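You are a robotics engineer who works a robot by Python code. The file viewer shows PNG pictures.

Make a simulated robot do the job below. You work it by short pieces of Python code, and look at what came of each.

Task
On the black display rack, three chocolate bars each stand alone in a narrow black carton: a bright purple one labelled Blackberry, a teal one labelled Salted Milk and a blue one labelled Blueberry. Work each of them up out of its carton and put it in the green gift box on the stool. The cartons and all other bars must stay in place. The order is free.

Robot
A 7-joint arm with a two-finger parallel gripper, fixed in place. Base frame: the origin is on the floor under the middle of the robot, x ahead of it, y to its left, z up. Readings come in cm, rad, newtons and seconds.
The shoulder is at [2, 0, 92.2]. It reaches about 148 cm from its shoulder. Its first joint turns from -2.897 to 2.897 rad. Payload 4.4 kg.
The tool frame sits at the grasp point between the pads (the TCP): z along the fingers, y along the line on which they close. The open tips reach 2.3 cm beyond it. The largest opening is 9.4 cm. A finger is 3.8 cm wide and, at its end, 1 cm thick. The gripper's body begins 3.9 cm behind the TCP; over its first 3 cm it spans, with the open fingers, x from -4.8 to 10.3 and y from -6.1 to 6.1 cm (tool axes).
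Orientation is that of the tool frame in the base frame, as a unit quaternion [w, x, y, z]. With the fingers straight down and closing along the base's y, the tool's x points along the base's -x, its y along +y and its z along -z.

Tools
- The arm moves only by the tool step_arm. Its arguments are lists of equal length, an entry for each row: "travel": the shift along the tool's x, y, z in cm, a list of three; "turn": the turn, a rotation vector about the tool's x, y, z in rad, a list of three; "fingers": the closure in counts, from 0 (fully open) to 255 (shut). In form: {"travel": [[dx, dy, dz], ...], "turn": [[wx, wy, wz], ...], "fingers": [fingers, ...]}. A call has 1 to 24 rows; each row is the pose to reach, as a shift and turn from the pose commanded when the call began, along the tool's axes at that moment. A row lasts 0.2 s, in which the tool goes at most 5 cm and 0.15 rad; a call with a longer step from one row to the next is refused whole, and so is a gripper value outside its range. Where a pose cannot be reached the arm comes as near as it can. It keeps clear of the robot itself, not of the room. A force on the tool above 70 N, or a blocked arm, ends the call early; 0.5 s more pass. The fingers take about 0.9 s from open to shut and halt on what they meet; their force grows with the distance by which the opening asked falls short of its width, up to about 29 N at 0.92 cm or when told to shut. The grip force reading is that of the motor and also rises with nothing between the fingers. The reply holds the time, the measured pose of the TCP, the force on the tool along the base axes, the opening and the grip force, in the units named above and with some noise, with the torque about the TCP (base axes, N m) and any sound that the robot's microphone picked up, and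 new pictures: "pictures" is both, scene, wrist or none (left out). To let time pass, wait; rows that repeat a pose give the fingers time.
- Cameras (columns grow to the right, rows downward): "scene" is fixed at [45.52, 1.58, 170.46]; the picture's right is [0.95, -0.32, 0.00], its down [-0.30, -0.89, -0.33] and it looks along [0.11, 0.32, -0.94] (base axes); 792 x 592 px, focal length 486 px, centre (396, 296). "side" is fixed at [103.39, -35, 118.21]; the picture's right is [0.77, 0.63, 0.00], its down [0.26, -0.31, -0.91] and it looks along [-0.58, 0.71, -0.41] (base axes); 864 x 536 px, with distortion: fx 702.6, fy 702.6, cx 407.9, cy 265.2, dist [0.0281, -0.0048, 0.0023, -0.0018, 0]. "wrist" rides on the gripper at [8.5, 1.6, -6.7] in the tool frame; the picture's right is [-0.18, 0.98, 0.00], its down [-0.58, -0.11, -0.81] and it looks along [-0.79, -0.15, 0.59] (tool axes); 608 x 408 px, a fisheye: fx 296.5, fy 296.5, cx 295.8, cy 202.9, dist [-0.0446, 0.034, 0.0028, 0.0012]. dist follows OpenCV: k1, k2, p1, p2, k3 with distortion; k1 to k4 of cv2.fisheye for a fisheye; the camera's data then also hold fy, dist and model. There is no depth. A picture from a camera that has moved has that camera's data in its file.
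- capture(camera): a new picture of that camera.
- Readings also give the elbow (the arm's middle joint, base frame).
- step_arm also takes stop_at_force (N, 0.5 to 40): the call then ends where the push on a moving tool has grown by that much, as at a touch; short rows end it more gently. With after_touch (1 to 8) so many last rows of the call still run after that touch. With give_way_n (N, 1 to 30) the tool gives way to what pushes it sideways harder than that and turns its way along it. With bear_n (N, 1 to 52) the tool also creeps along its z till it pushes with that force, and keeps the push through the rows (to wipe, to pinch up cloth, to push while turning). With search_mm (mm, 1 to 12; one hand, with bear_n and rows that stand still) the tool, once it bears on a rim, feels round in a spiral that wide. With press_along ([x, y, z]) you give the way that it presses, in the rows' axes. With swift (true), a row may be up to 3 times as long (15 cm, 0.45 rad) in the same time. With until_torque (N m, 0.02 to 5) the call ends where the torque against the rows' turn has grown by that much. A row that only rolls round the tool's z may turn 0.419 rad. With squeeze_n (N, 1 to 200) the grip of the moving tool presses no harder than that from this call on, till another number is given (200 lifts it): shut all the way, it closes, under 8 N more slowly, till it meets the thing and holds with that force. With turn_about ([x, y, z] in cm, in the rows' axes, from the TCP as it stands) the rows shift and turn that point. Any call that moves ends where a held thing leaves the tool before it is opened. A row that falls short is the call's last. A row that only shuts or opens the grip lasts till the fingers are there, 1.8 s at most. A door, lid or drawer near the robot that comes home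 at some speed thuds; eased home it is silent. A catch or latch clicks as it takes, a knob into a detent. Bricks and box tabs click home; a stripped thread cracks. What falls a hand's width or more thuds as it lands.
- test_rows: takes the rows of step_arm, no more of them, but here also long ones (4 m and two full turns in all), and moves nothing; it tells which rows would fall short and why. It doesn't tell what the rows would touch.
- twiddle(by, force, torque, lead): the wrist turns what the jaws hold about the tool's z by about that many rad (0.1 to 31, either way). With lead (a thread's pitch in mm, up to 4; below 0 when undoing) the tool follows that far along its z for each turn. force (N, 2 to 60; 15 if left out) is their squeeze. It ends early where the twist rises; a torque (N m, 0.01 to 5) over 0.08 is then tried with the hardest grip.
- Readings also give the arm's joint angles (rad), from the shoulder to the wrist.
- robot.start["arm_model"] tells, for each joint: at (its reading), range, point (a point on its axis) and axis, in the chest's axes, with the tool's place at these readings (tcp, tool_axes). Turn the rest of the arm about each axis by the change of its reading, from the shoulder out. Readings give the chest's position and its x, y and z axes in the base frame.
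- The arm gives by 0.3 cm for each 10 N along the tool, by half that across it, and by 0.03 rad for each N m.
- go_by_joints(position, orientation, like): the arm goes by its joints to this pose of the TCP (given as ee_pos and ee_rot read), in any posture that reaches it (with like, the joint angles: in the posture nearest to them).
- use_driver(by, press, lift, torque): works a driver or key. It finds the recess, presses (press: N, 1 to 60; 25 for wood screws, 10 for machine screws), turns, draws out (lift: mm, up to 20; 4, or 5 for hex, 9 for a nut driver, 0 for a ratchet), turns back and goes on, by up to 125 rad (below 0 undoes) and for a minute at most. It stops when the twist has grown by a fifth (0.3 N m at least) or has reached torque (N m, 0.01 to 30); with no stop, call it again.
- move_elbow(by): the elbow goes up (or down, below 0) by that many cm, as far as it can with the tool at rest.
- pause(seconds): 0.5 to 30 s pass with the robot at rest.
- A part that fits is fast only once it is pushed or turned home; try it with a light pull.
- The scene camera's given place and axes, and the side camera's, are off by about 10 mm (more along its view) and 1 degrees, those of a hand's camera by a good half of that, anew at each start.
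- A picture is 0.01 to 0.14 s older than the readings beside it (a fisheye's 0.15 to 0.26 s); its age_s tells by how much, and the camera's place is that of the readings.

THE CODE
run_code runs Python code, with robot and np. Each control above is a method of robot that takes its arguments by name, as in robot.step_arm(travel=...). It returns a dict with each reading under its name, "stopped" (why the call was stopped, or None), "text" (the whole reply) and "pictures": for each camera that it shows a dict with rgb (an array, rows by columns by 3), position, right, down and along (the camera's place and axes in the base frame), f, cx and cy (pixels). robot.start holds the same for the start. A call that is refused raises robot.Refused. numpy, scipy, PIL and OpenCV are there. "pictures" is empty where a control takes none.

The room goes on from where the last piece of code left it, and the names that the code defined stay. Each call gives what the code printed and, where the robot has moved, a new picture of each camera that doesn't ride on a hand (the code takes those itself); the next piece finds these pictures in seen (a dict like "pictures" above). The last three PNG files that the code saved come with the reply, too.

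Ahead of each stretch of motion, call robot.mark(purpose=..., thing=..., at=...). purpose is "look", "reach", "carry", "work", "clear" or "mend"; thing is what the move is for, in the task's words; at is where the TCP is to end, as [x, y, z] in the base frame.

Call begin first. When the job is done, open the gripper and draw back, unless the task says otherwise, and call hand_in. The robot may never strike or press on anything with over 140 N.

Request:
begin()

```text
The code runs in /workdir/runs/start0.
time_s: 0.0
ee_pos: [44.47, 42.53, 101.76]
ee_rot: [0.0, 0.0, 1.0, -0.001]
force: [-1.3, 0.0, -0.7]
wrist_torque: [-0.01, -0.02, 0.0]
grip_width: 9.42
finger_force: 0.0
joint angles: [-0.785, -0.087, 0.346, 2.044, 0.0, 0.84, 0.785]
elbow: [9.3, 7.23, 157.35]
chest position: [0.02, 0.01, 92.28]
chest axes: [[1.0, -0.0002, 0.0], [0.0002, 1.0, 0.0], [0.0, 0.0, 1.0]]
at 0 s; pictures: scene, side
```

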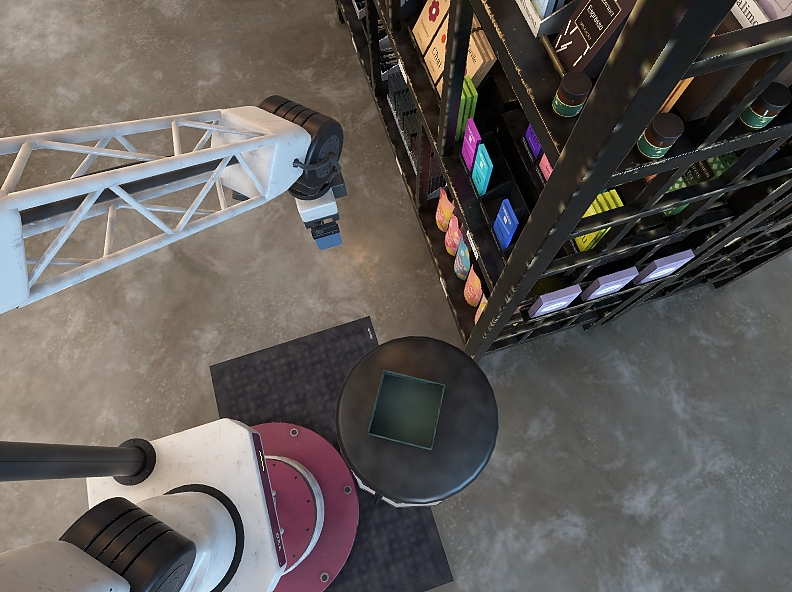

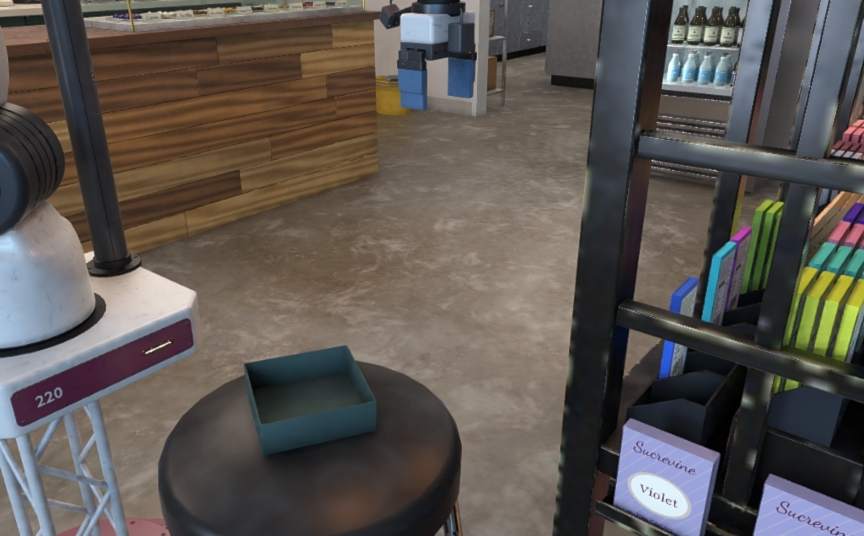

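```python
import cv2, json
from PIL import Image
print(robot.start.keys())
for k,v in robot.start.items():
    if k not in('pictures','text'): print(k,v)
P={}
for c in ['scene','side','wrist']:
    r=robot.capture(camera=c)
    P[c]=r['pictures'][c]
    print(c,{k:v for k,v in P[c].items() if k!='rgb'})
def crop(p,box,s,name):
    x0,y0,x1,y1=box
    im=Image.fromarray(np.asarray(p['rgb']).astype(np.uint8)).crop(box).resize(((x1-x0)*s,(y1-y0)*s),Image.LANCZOS)
    im.save(name)
crop(P['scene'],(420,60,620,280),5,'a.png')
crop(P['side'],(620,170,864,450),4,'b.png')
crop(P['wrist'],(0,0,608,408),2,'c.png')
```

```text
dict_keys(['stopped', 'text', 'time_s', 'ee_pos', 'ee_rot', 'force', 'wrist_torque', 'grip_width', 'finger_force', 'joint angles', 'elbow', 'chest position', 'chest axes', 'pictures', 'arm_model'])
stopped None
time_s 0.0
ee_pos [44.47, 42.53, 101.76]
ee_rot [0.0, 0.0, 1.0, -0.001]
force [-1.3, 0.0, -0.7]
wrist_torque [-0.01, -0.02, 0.0]
grip_width 9.42
finger_force 0.0
joint angles [-0.785, -0.087, 0.346, 2.044, 0.0, 0.84, 0.785]
elbow [9.3, 7.23, 157.35]
chest position [0.02, 0.01, 92.28]
chest axes [[1.0, -0.0002, 0.0], [0.0002, 1.0, 0.0], [0.0, 0.0, 1.0]]
arm_model {'at': [-0.78505, -0.08796, 0.3454, 2.04413, 0.0, 0.83933, 0.78522], 'range': [[-2.86234, 2.86234], [-1.46608, 2.05949], [-0.45379, 1.65806], [0.03491, 2.56563], [-2.86234, 2.86234], [-2.00713, 2.00713], [-3.00197, 3.00197]], 'point': [[2.0, 0.0, -22.19], [2.0, 0.0, 0.0], [-0.1, -2.1, 33.67], [9.33, 7.33, 65.11], [22.16, 20.15, 55.43], [44.51, 42.48, 27.1], [44.52, 42.48, 20.1]], 'axis': [[0.0, 0.0, -1.0], [-0.7068, 0.7074, 0.0], [-0.7068, 0.7074, 0.0], [-0.7068, 0.7074, 0.0], [0.5267, 0.5263, -0.6675], [-0.7068, 0.7074, 0.0], [0.0004, 0.0004, -1.0]], 'slides': [False, False, False, False, False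, False, False], 'tcp': [44.52, 42.49, 9.4], 'tool_axes': [[-1.0, 0.0001, -0.0004], [0.0001, 1.0, 0.0004], [0.0004, 0.0004, -1.0]]}
scene {'position': array([ 45.52,   1.58, 170.46]), 'right': array([ 0.9476, -0.3195,  0.    ]), 'down': array([-0.3013, -0.8937, -0.3325]), 'along': array([ 0.1062,  0.3151, -0.9431]), 'f': 485.7, 'cx': 396.0, 'cy': 296.0, 'age_s': 0.106}
side {'position': array([103.39, -35.  , 118.21]), 'right': array([0.7738, 0.6334, 0.    ]), 'down': array([ 0.2571, -0.3141, -0.9139]), 'along': array([-0.5789,  0.7072, -0.4059]), 'f': 702.6, 'cx': 407.9, 'cy': 265.2, 'fy': 702.6, 'dist': array([ 0.0281, -0.0048,  0.0023, -0.0018,  0.    ]), 'model': 'radial', 'age_s': 0.066}
wrist {'position': array([ 35.96,  44.08, 108.44]), 'right': array([ 1.842e-01,  9.828e-01, -1.000e-04]), 'down': array([ 0.5804, -0.1087,  0.807 ]), 'along': array([ 0.7932, -0.1488, -0.5905]), 'f': 296.5, 'cx': 295.8, 'cy': 202.9, 'fy': 296.5, 'dist': array([-0.0446,  0.034 ,  0.0028,  0.0012]), 'model': 'fisheye', 'age_s': 0.245}
at 0 s; pictures: a.png, b.png, c.png
```

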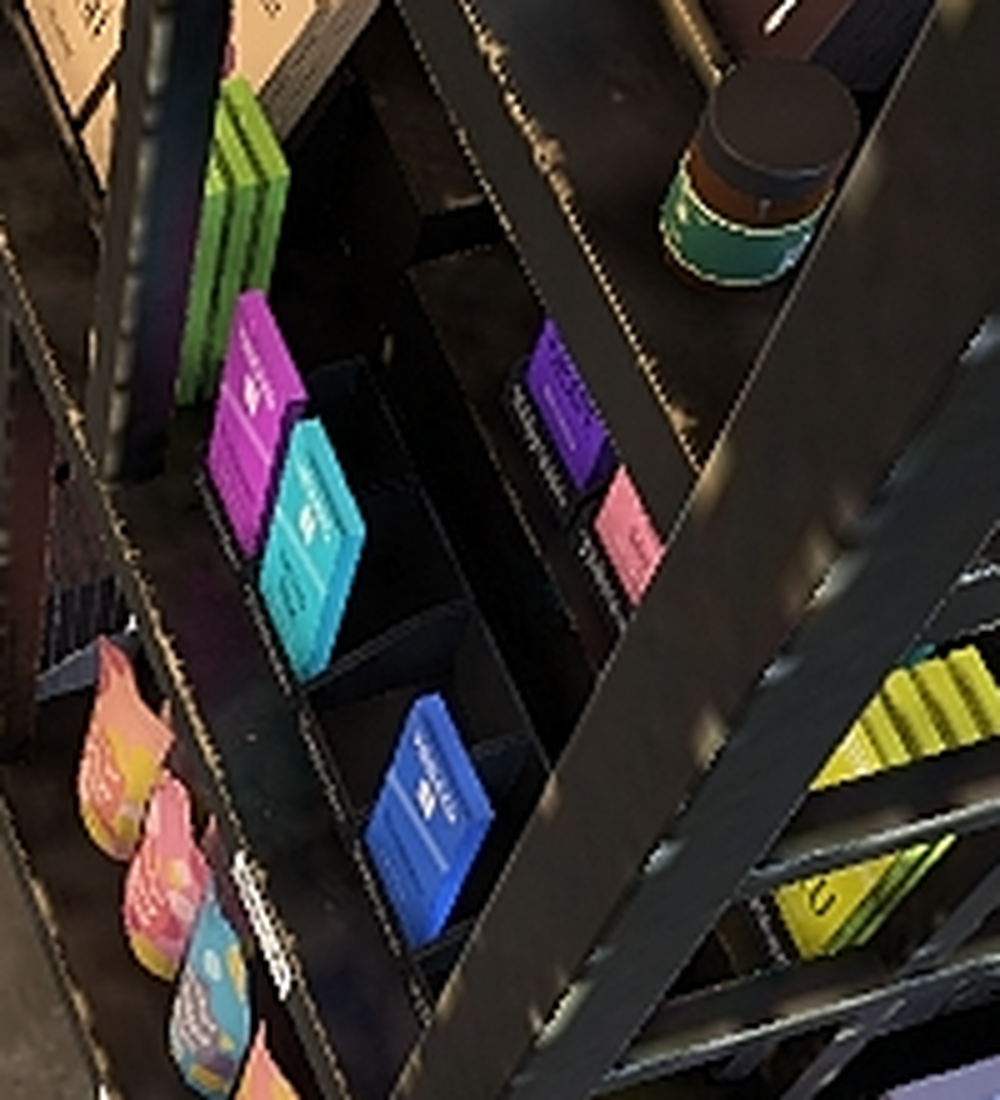

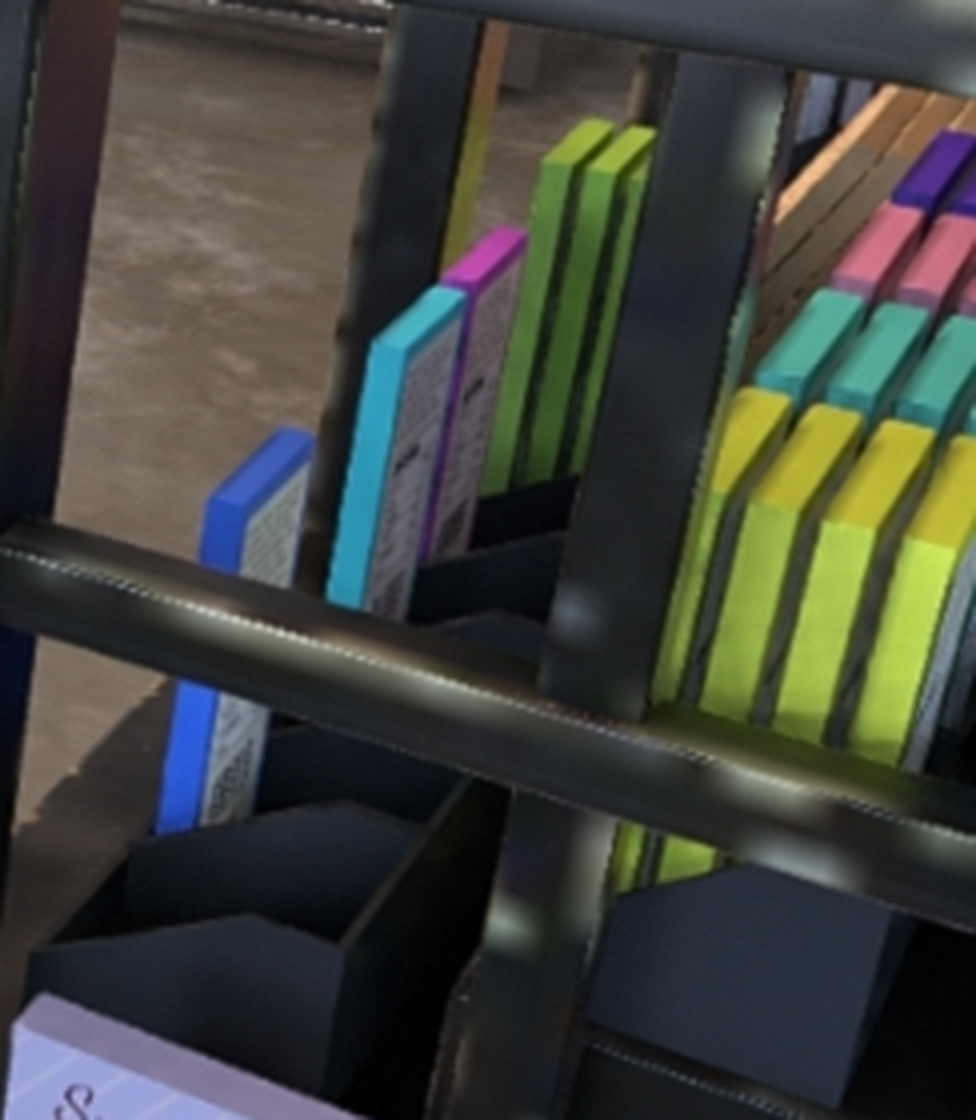

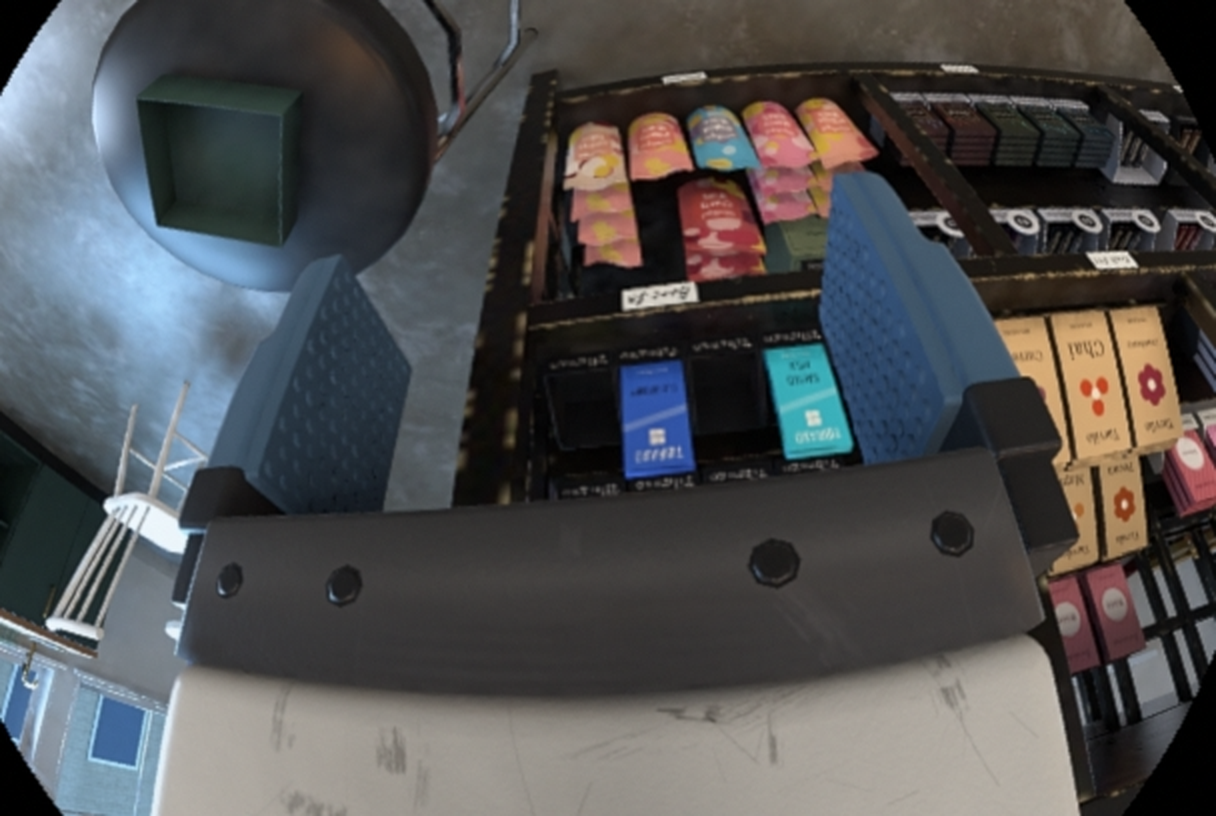

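```python
from scipy.spatial.transform import Rotation as Rot
from PIL import ImageDraw
def Rc(p): return np.array([p['right'],p['down'],p['along']],float)
def Kof(p): return np.array([[p['f'],0,p['cx']],[0,p.get('fy',p['f']),p['cy']],[0,0,1]],float)
def ray(p,uv):
    pt=np.array([[uv]],float)
    m=p.get('model')
    if m=='fisheye':
        x=(uv[0]-p['cx'])/p['f'];y=(uv[1]-p['cy'])/p['fy']
        td=np.hypot(x,y);k=p['dist'];t=td
        for i in range(30):
            t=t-(t*(1+k[0]*t**2+k[1]*t**4+k[2]*t**6+k[3]*t**8)-td)/(1+3*k[0]*t**2+5*k[1]*t**4+7*k[2]*t**6+9*k[3]*t**8)
        d=np.array([np.sin(t)*x/max(td,1e-9),np.sin(t)*y/max(td,1e-9),np.cos(t)])
    else:
        n=cv2.undistortPoints(pt,Kof(p),np.array(p.get('dist',np.zeros(5)),float))[0,0]
        d=np.array([n[0],n[1],1.])
    d=Rc(p).T@d
    return np.array(p['position'],float),d/np.linalg.norm(d)
def proj(p,X):
    X=np.atleast_2d(np.array(X,float)); c=(X-p['position'])@Rc(p).T
    if p.get('model')=='fisheye':
        r=np.hypot(c[:,0],c[:,1]);t=np.arctan2(r,c[:,2]);k=p['dist']
        td=t*(1+k[0]*t**2+k[1]*t**4+k[2]*t**6+k[3]*t**8)
        return np.c_[p['cx']+p['f']*td*c[:,0]/r,p['cy']+p['fy']*td*c[:,1]/r]
    return cv2.projectPoints(c,np.zeros(3),np.zeros(3),Kof(p),np.array(p.get('dist',np.zeros(5)),float))[0][:,0]
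def tri(obs):
    A=np.zeros((3,3));b=np.zeros(3);rs=[ray(p,uv) for p,uv in obs]
    for o,d in rs:
        M=np.eye(3)-np.outer(d,d);A+=M;b+=M@o
    X=np.linalg.solve(A,b)
    return X,[round(float(np.linalg.norm(np.cross(X-o,d))),2) for o,d in rs]
def onplane(p,uv,ax,val):
    o,d=ray(p,uv);return o+d*(val-o[ax])/d[ax]
def crop(p,box,s,name,gamma=1.0,grid=0,pts=None,rot=False):
    x0,y0,x1,y1=box
    a=np.asarray(p['rgb']).astype(float)/255
    a=(a**gamma*255).astype(np.uint8)
    im=Image.fromarray(a).crop(box).resize(((x1-x0)*s,(y1-y0)*s),Image.BICUBIC)
    d=ImageDraw.Draw(im)
    if grid:
        for x in range((x0//grid+1)*grid,x1,grid):
            X=(x-x0+.5)*s; d.line([(X,0),(X,8)],fill='yellow'); d.text((X+2,8),str(x),fill='yellow')
            for y in range((y0//grid+1)*grid,y1,grid):
                Y=(y-y0+.5)*s; d.ellipse([X-1,Y-1,X+1,Y+1],fill='yellow')
        for y in range((y0//grid+1)*grid,y1,grid):
            Y=(y-y0+.5)*s; d.line([(0,Y),(8,Y)],fill='yellow'); d.text((10,Y-5),str(y),fill='yellow')
    if pts is not None:
        for u,v in pts:
            X=(u-x0+.5)*s;Y=(v-y0+.5)*s; d.ellipse([X-3,Y-3,X+3,Y+3],outline='red')
    if rot: im=im.rotate(180)
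    im.save(name)
np.set_printoptions(precision=2,suppress=True)
crop(P['scene'],(445,105,545,265),8,'a.png',0.6,10)
crop(P['side'],(620,190,790,470),5,'b.png',0.6,10)
crop(P['wrist'],(250,130,450,260),6,'c.png',0.6,10)
```

```text
at 0 s; pictures: a.png, b.png, c.png
```

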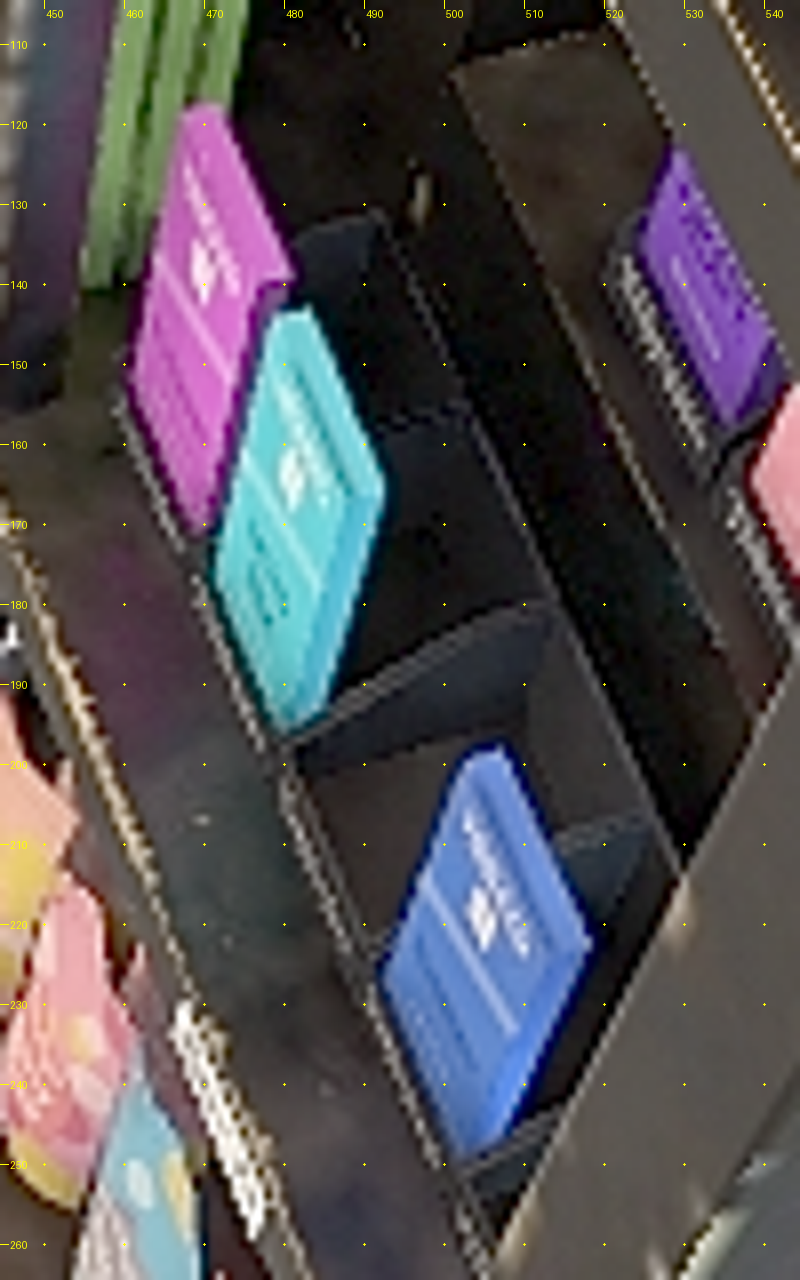

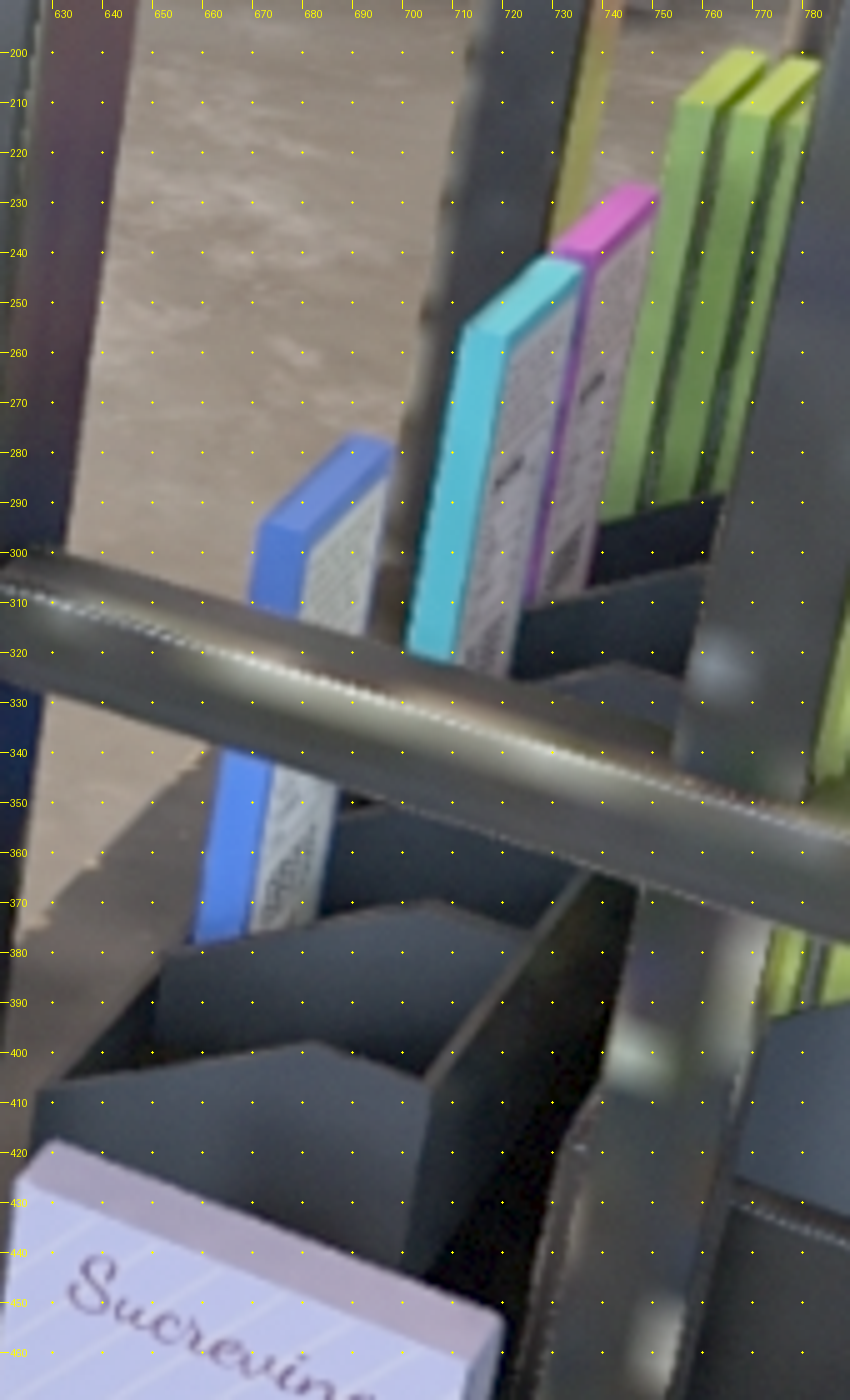

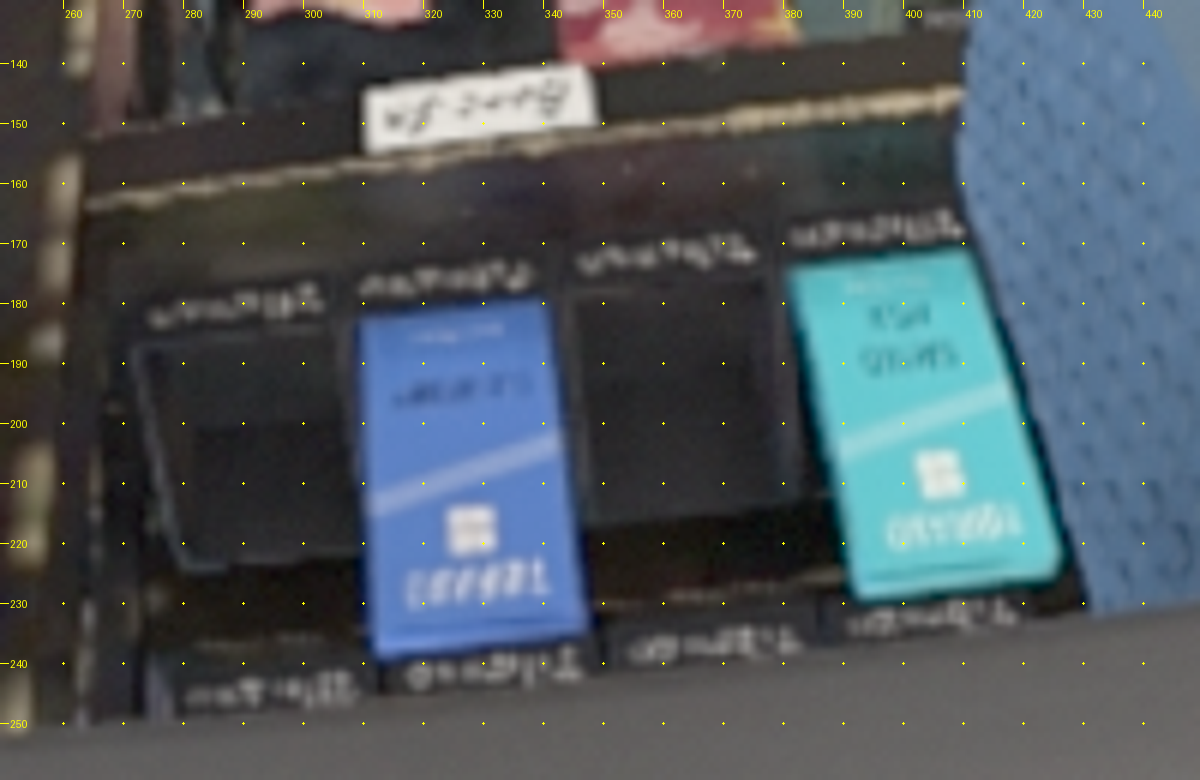

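```python
S,D,W=P['scene'],P['side'],P['wrist']
obs={'blue nb':[(S,(518.5,222)),(D,(681,296.5)),(W,(311.5,239.5))],
'blue fb':[(S,(507,197.5)),(D,(698,278.5)),(W,(347.5,235))],
'blue nf':[(S,(514,224)),(D,(671.5,294))],
'blue ff':[(S,(502,199)),(D,(690,276))],
'teal nb':[(S,(492.5,165)),(D,(721,256.5)),(W,(392,229.5))],
'teal fb':[(S,(483,143)),(D,(736,242.5)),(W,(426,225.5))],
'teal nf':[(S,(488.5,166.5)),(D,(712.5,254.5))],
'teal ff':[(S,(478.5,144)),(D,(728,240.5))],
'pur nb':[(S,(481,139)),(D,(738,240.5))],
'pur fb':[(S,(472,117.5)),(D,(752,228))],
'pur nf':[(S,(477,140)),(D,(730,238.5))],
'pur ff':[(S,(467,118)),(D,(744,226))]}
for k,o in obs.items():
    print(k,tri(o[:2]),tri(o) if len(o)>2 else '', tri([o[0],o[2]]) if len(o)>2 else '')
crop(S,(330,0,792,380),3,'a.png',0.55,20)
crop(D,(540,0,864,536),3,'b.png',0.6,20)
crop(W,(0,0,608,408),2,'c.png',0.55,20)
```

```text
blue nb (array([83.07, 37.25, 84.1 ]), [0.31, 0.31]) (array([82.97, 38.06, 83.  ]), [0.85, 0.62, 0.79]) (array([84.32, 38.24, 81.54]), [0.28, 0.28])
blue fb (array([82.99, 43.04, 84.19]), [0.37, 0.37]) (array([82.89, 44.34, 82.85]), [1.09, 0.75, 0.88]) (array([84.75, 44.83, 80.94]), [0.02, 0.02])
blue nf (array([82.06, 37.13, 84.12]), [0.29, 0.29])  
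blue ff (array([81.98, 43.11, 84.14]), [0.29, 0.29])  
teal nb (array([83.06, 51.02, 84.33]), [0.39, 0.39]) (array([82.93, 52.55, 82.87]), [1.2, 0.8, 0.98]) (array([85.08, 53.46, 80.64]), [0.02, 0.02])
teal fb (array([83.17, 56.61, 84.46]), [0.4, 0.4]) (array([83.02, 58.78, 82.8 ]), [1.51, 0.88, 1.13]) (array([85.59, 60.21, 80.17]), [0.46, 0.46])
teal nf (array([82.1 , 50.91, 84.38]), [0.41, 0.41])  
teal ff (array([82.17, 56.68, 84.46]), [0.41, 0.41])  
pur nb (array([83.14, 57.69, 84.41]), [0.43, 0.43])  
pur fb (array([83.29, 63.36, 84.52]), [0.46, 0.46])  
pur nf (array([82.18, 57.66, 84.47]), [0.47, 0.47])  
pur ff (array([82.23, 63.59, 84.49]), [0.48, 0.48])
at 0 s; pictures: a.png, b.png, c.png
```

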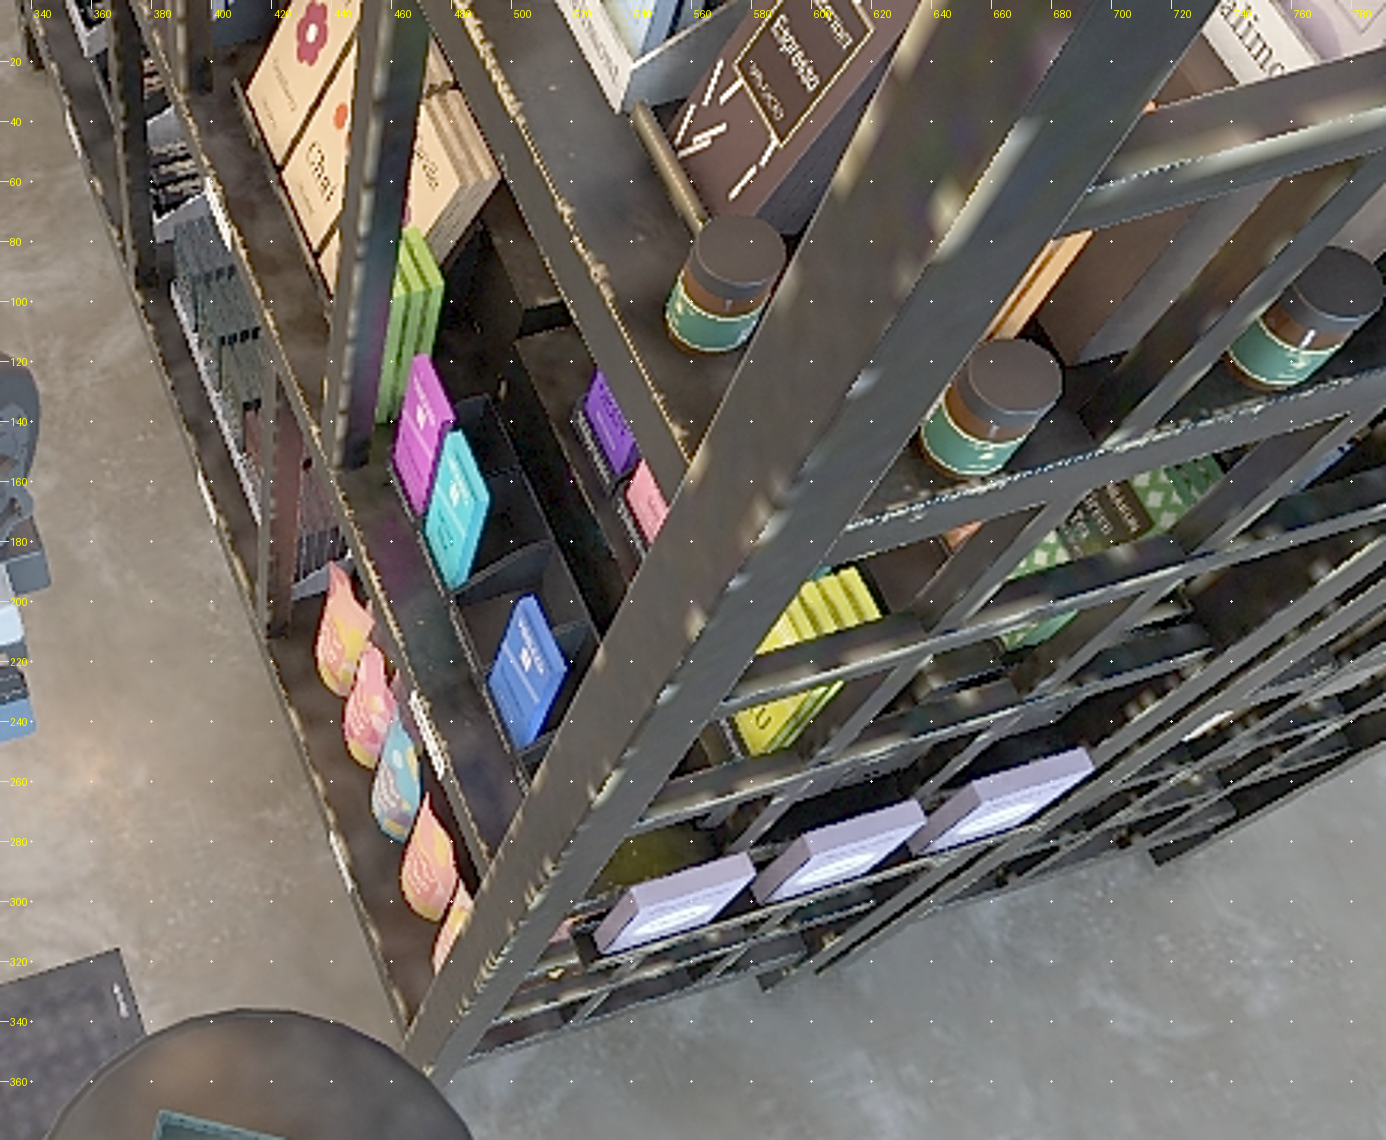

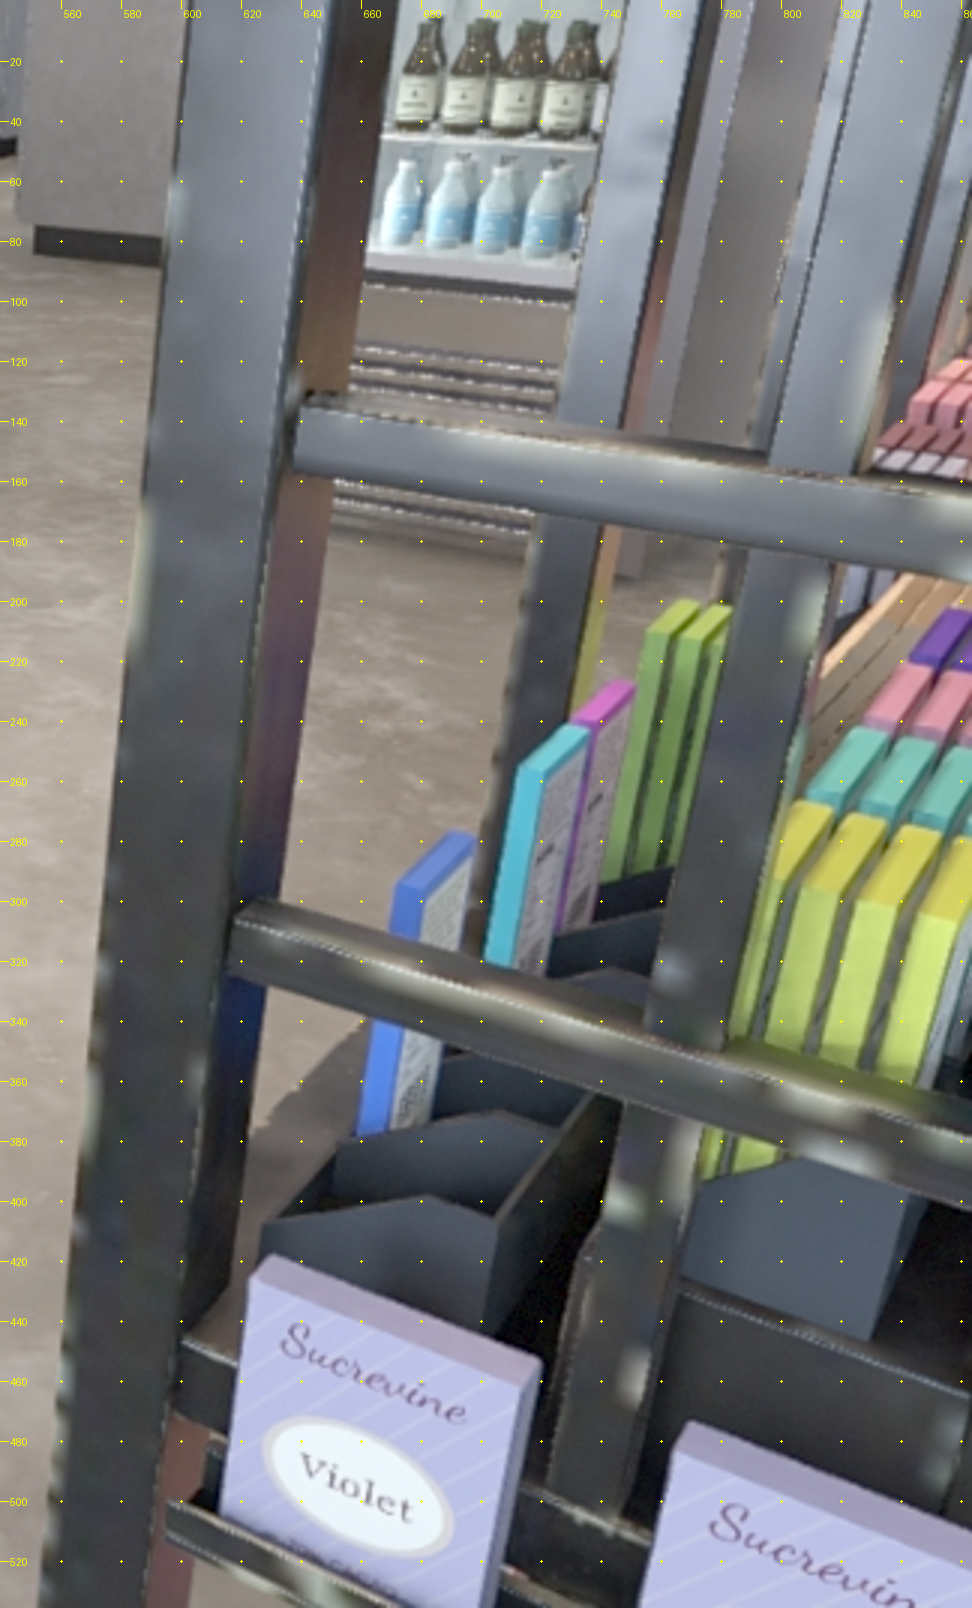

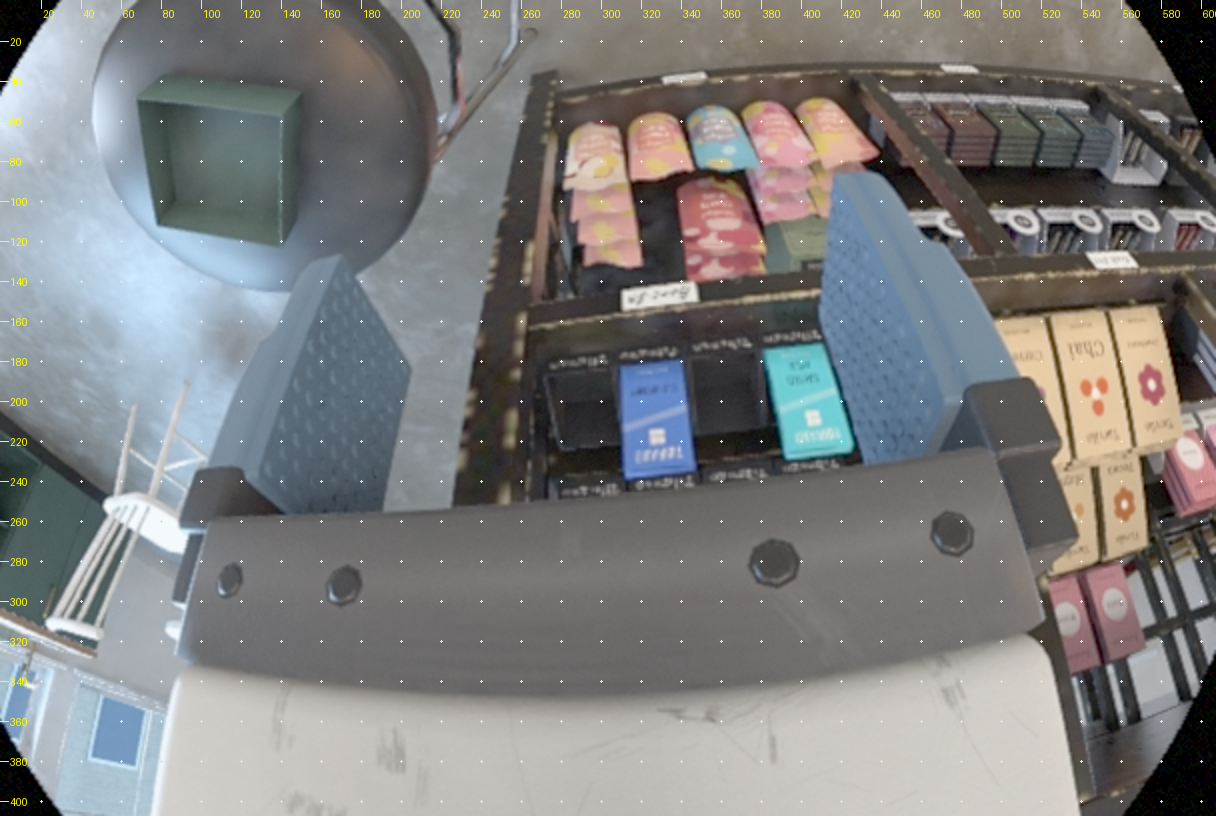

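```python
crop(S,(355,355,465,465),9,'a.png',0.6,10)
crop(D,(230,330,400,470),7,'b.png',0.7,10)
crop(W,(55,25,165,135),9,'c.png',0.6,10)
```

```text
at 0 s; pictures: a.png, b.png, c.png
```

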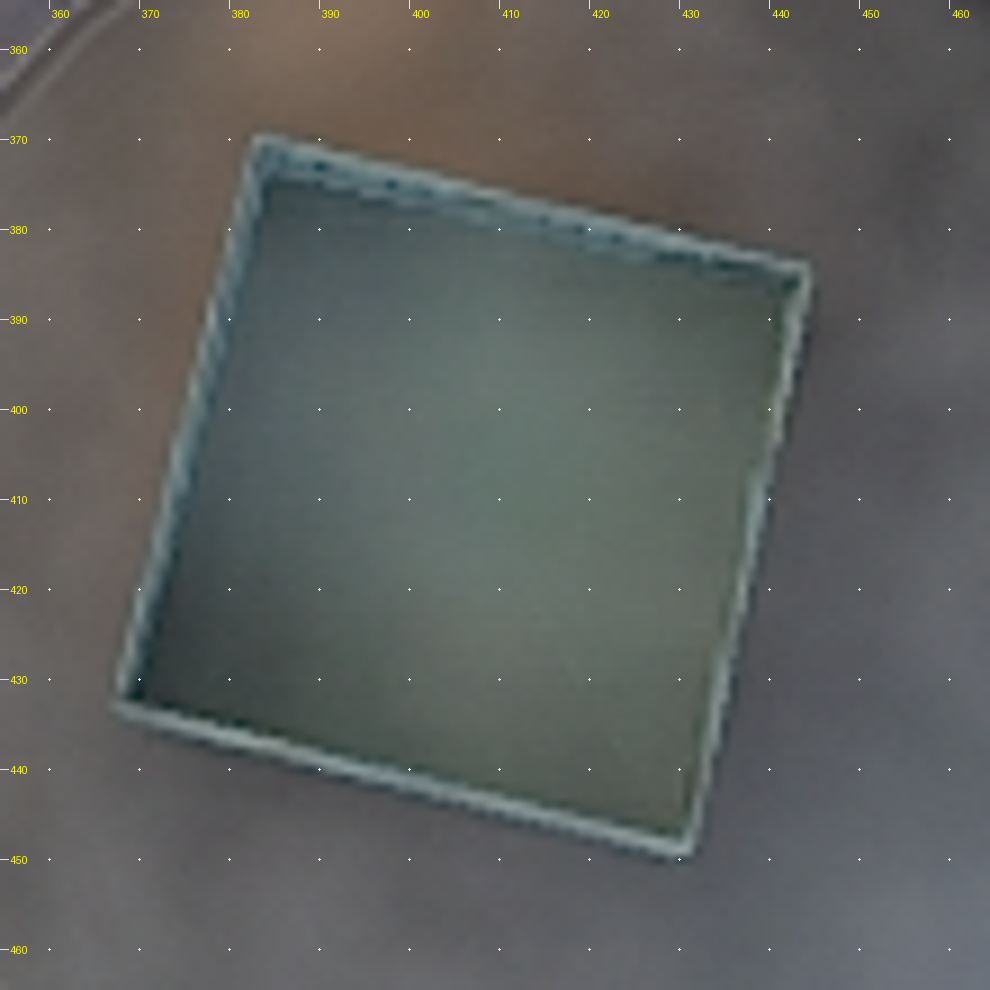

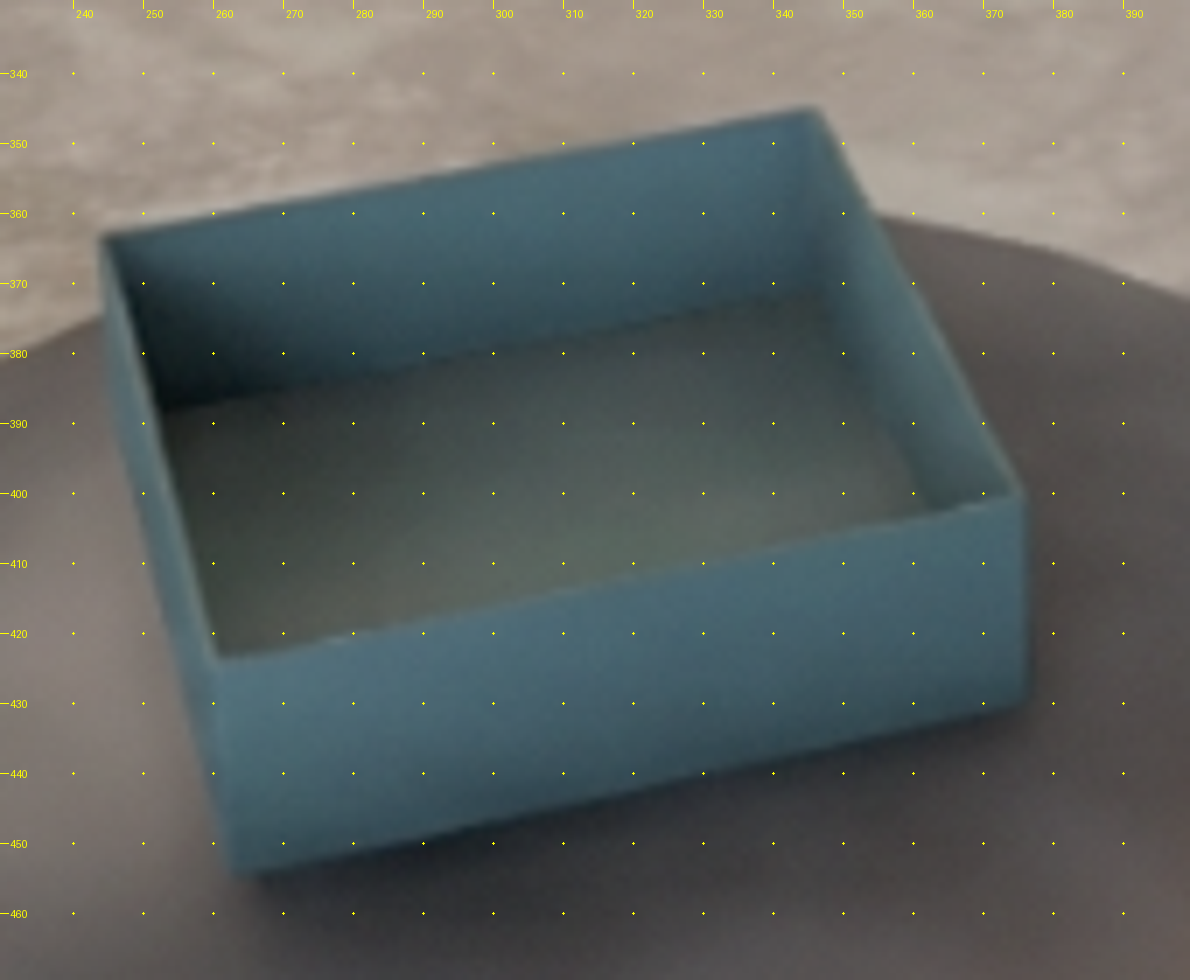

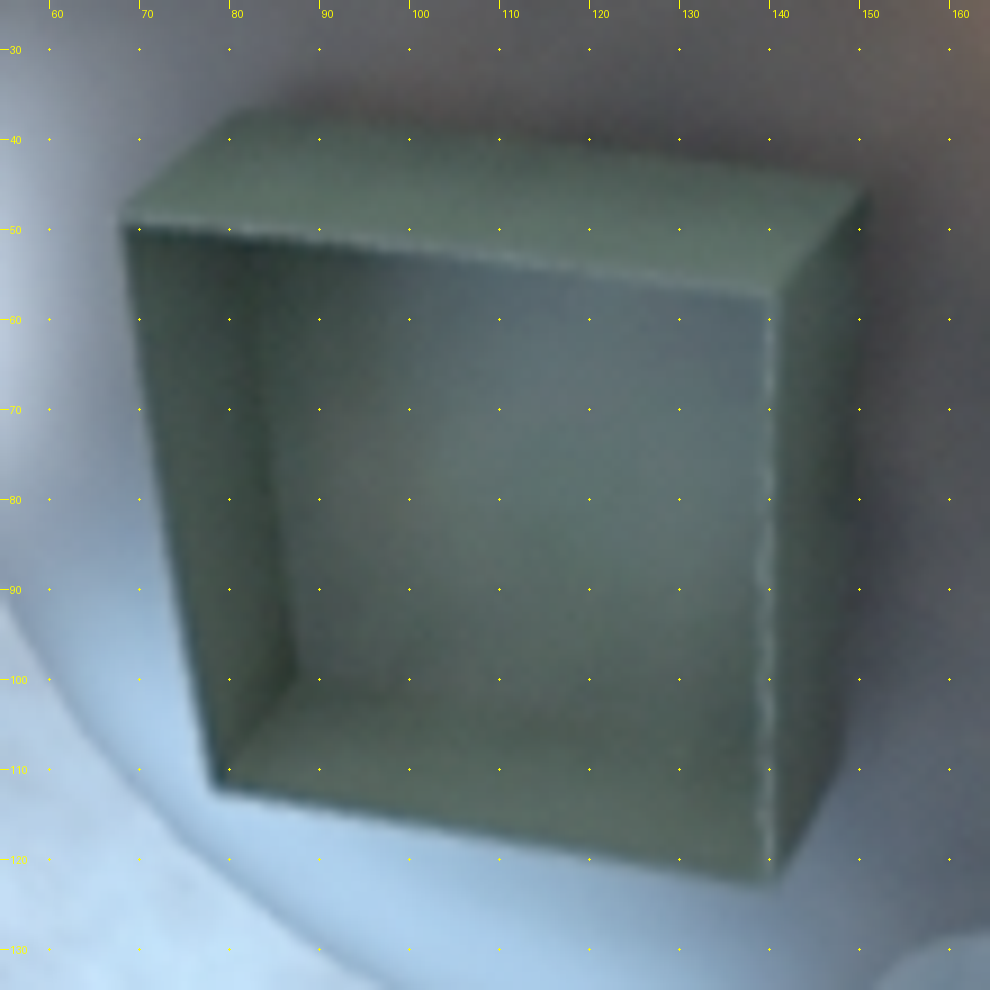

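```python
def Rq(q): return Rot.from_quat([q[1],q[2],q[3],q[0]]).as_matrix()
R0=Rq(robot.start['ee_rot']);p0=np.array(robot.start['ee_pos'])
tips=np.array([[sx*1.9,sy*w,2.3] for sx in(-1,1) for sy in (-1,1) for w in (4.71,5.71)])
tw=p0+tips@R0.T
crop(S,(280,160,370,260),10,'a.png',0.8,10,proj(S,tw))
crop(D,(370,0,500,125),9,'b.png',0.8,10,proj(D,tw))
crop(W,(80,60,560,300),3,'c.png',0.7,20,proj(W,tw))
print(tw,proj(S,tw),proj(D,tw),proj(W,tw))
```

```text
[[46.37 37.82 99.47]
 [46.37 36.82 99.47]
 [46.37 47.24 99.45]
 [46.37 48.24 99.45]
 [42.57 37.82 99.47]
 [42.57 36.82 99.47]
 [42.57 47.24 99.45]
 [42.57 48.24 99.45]] [[329.32 240.07]
 [331.03 245.39]
 [313.81 191.95]
 [312.23 187.05]
 [306.57 246.9 ]
 [308.2  252.28]
 [291.82 198.29]
 [290.32 193.34]] [[423.09 109.6 ]
 [418.34 110.79]
 [464.5   99.19]
 [468.57  98.16]
 [400.82 105.93]
 [396.01 107.06]
 [442.8   96.  ]
 [446.94  95.02]] [[211.73 192.66]
 [194.7  195.04]
 [403.25 169.6 ]
 [422.94 167.62]
 [178.1  138.03]
 [159.21 142.66]
 [410.24 103.26]
 [434.09 101.93]]
at 0 s; pictures: a.png, b.png, c.png
```

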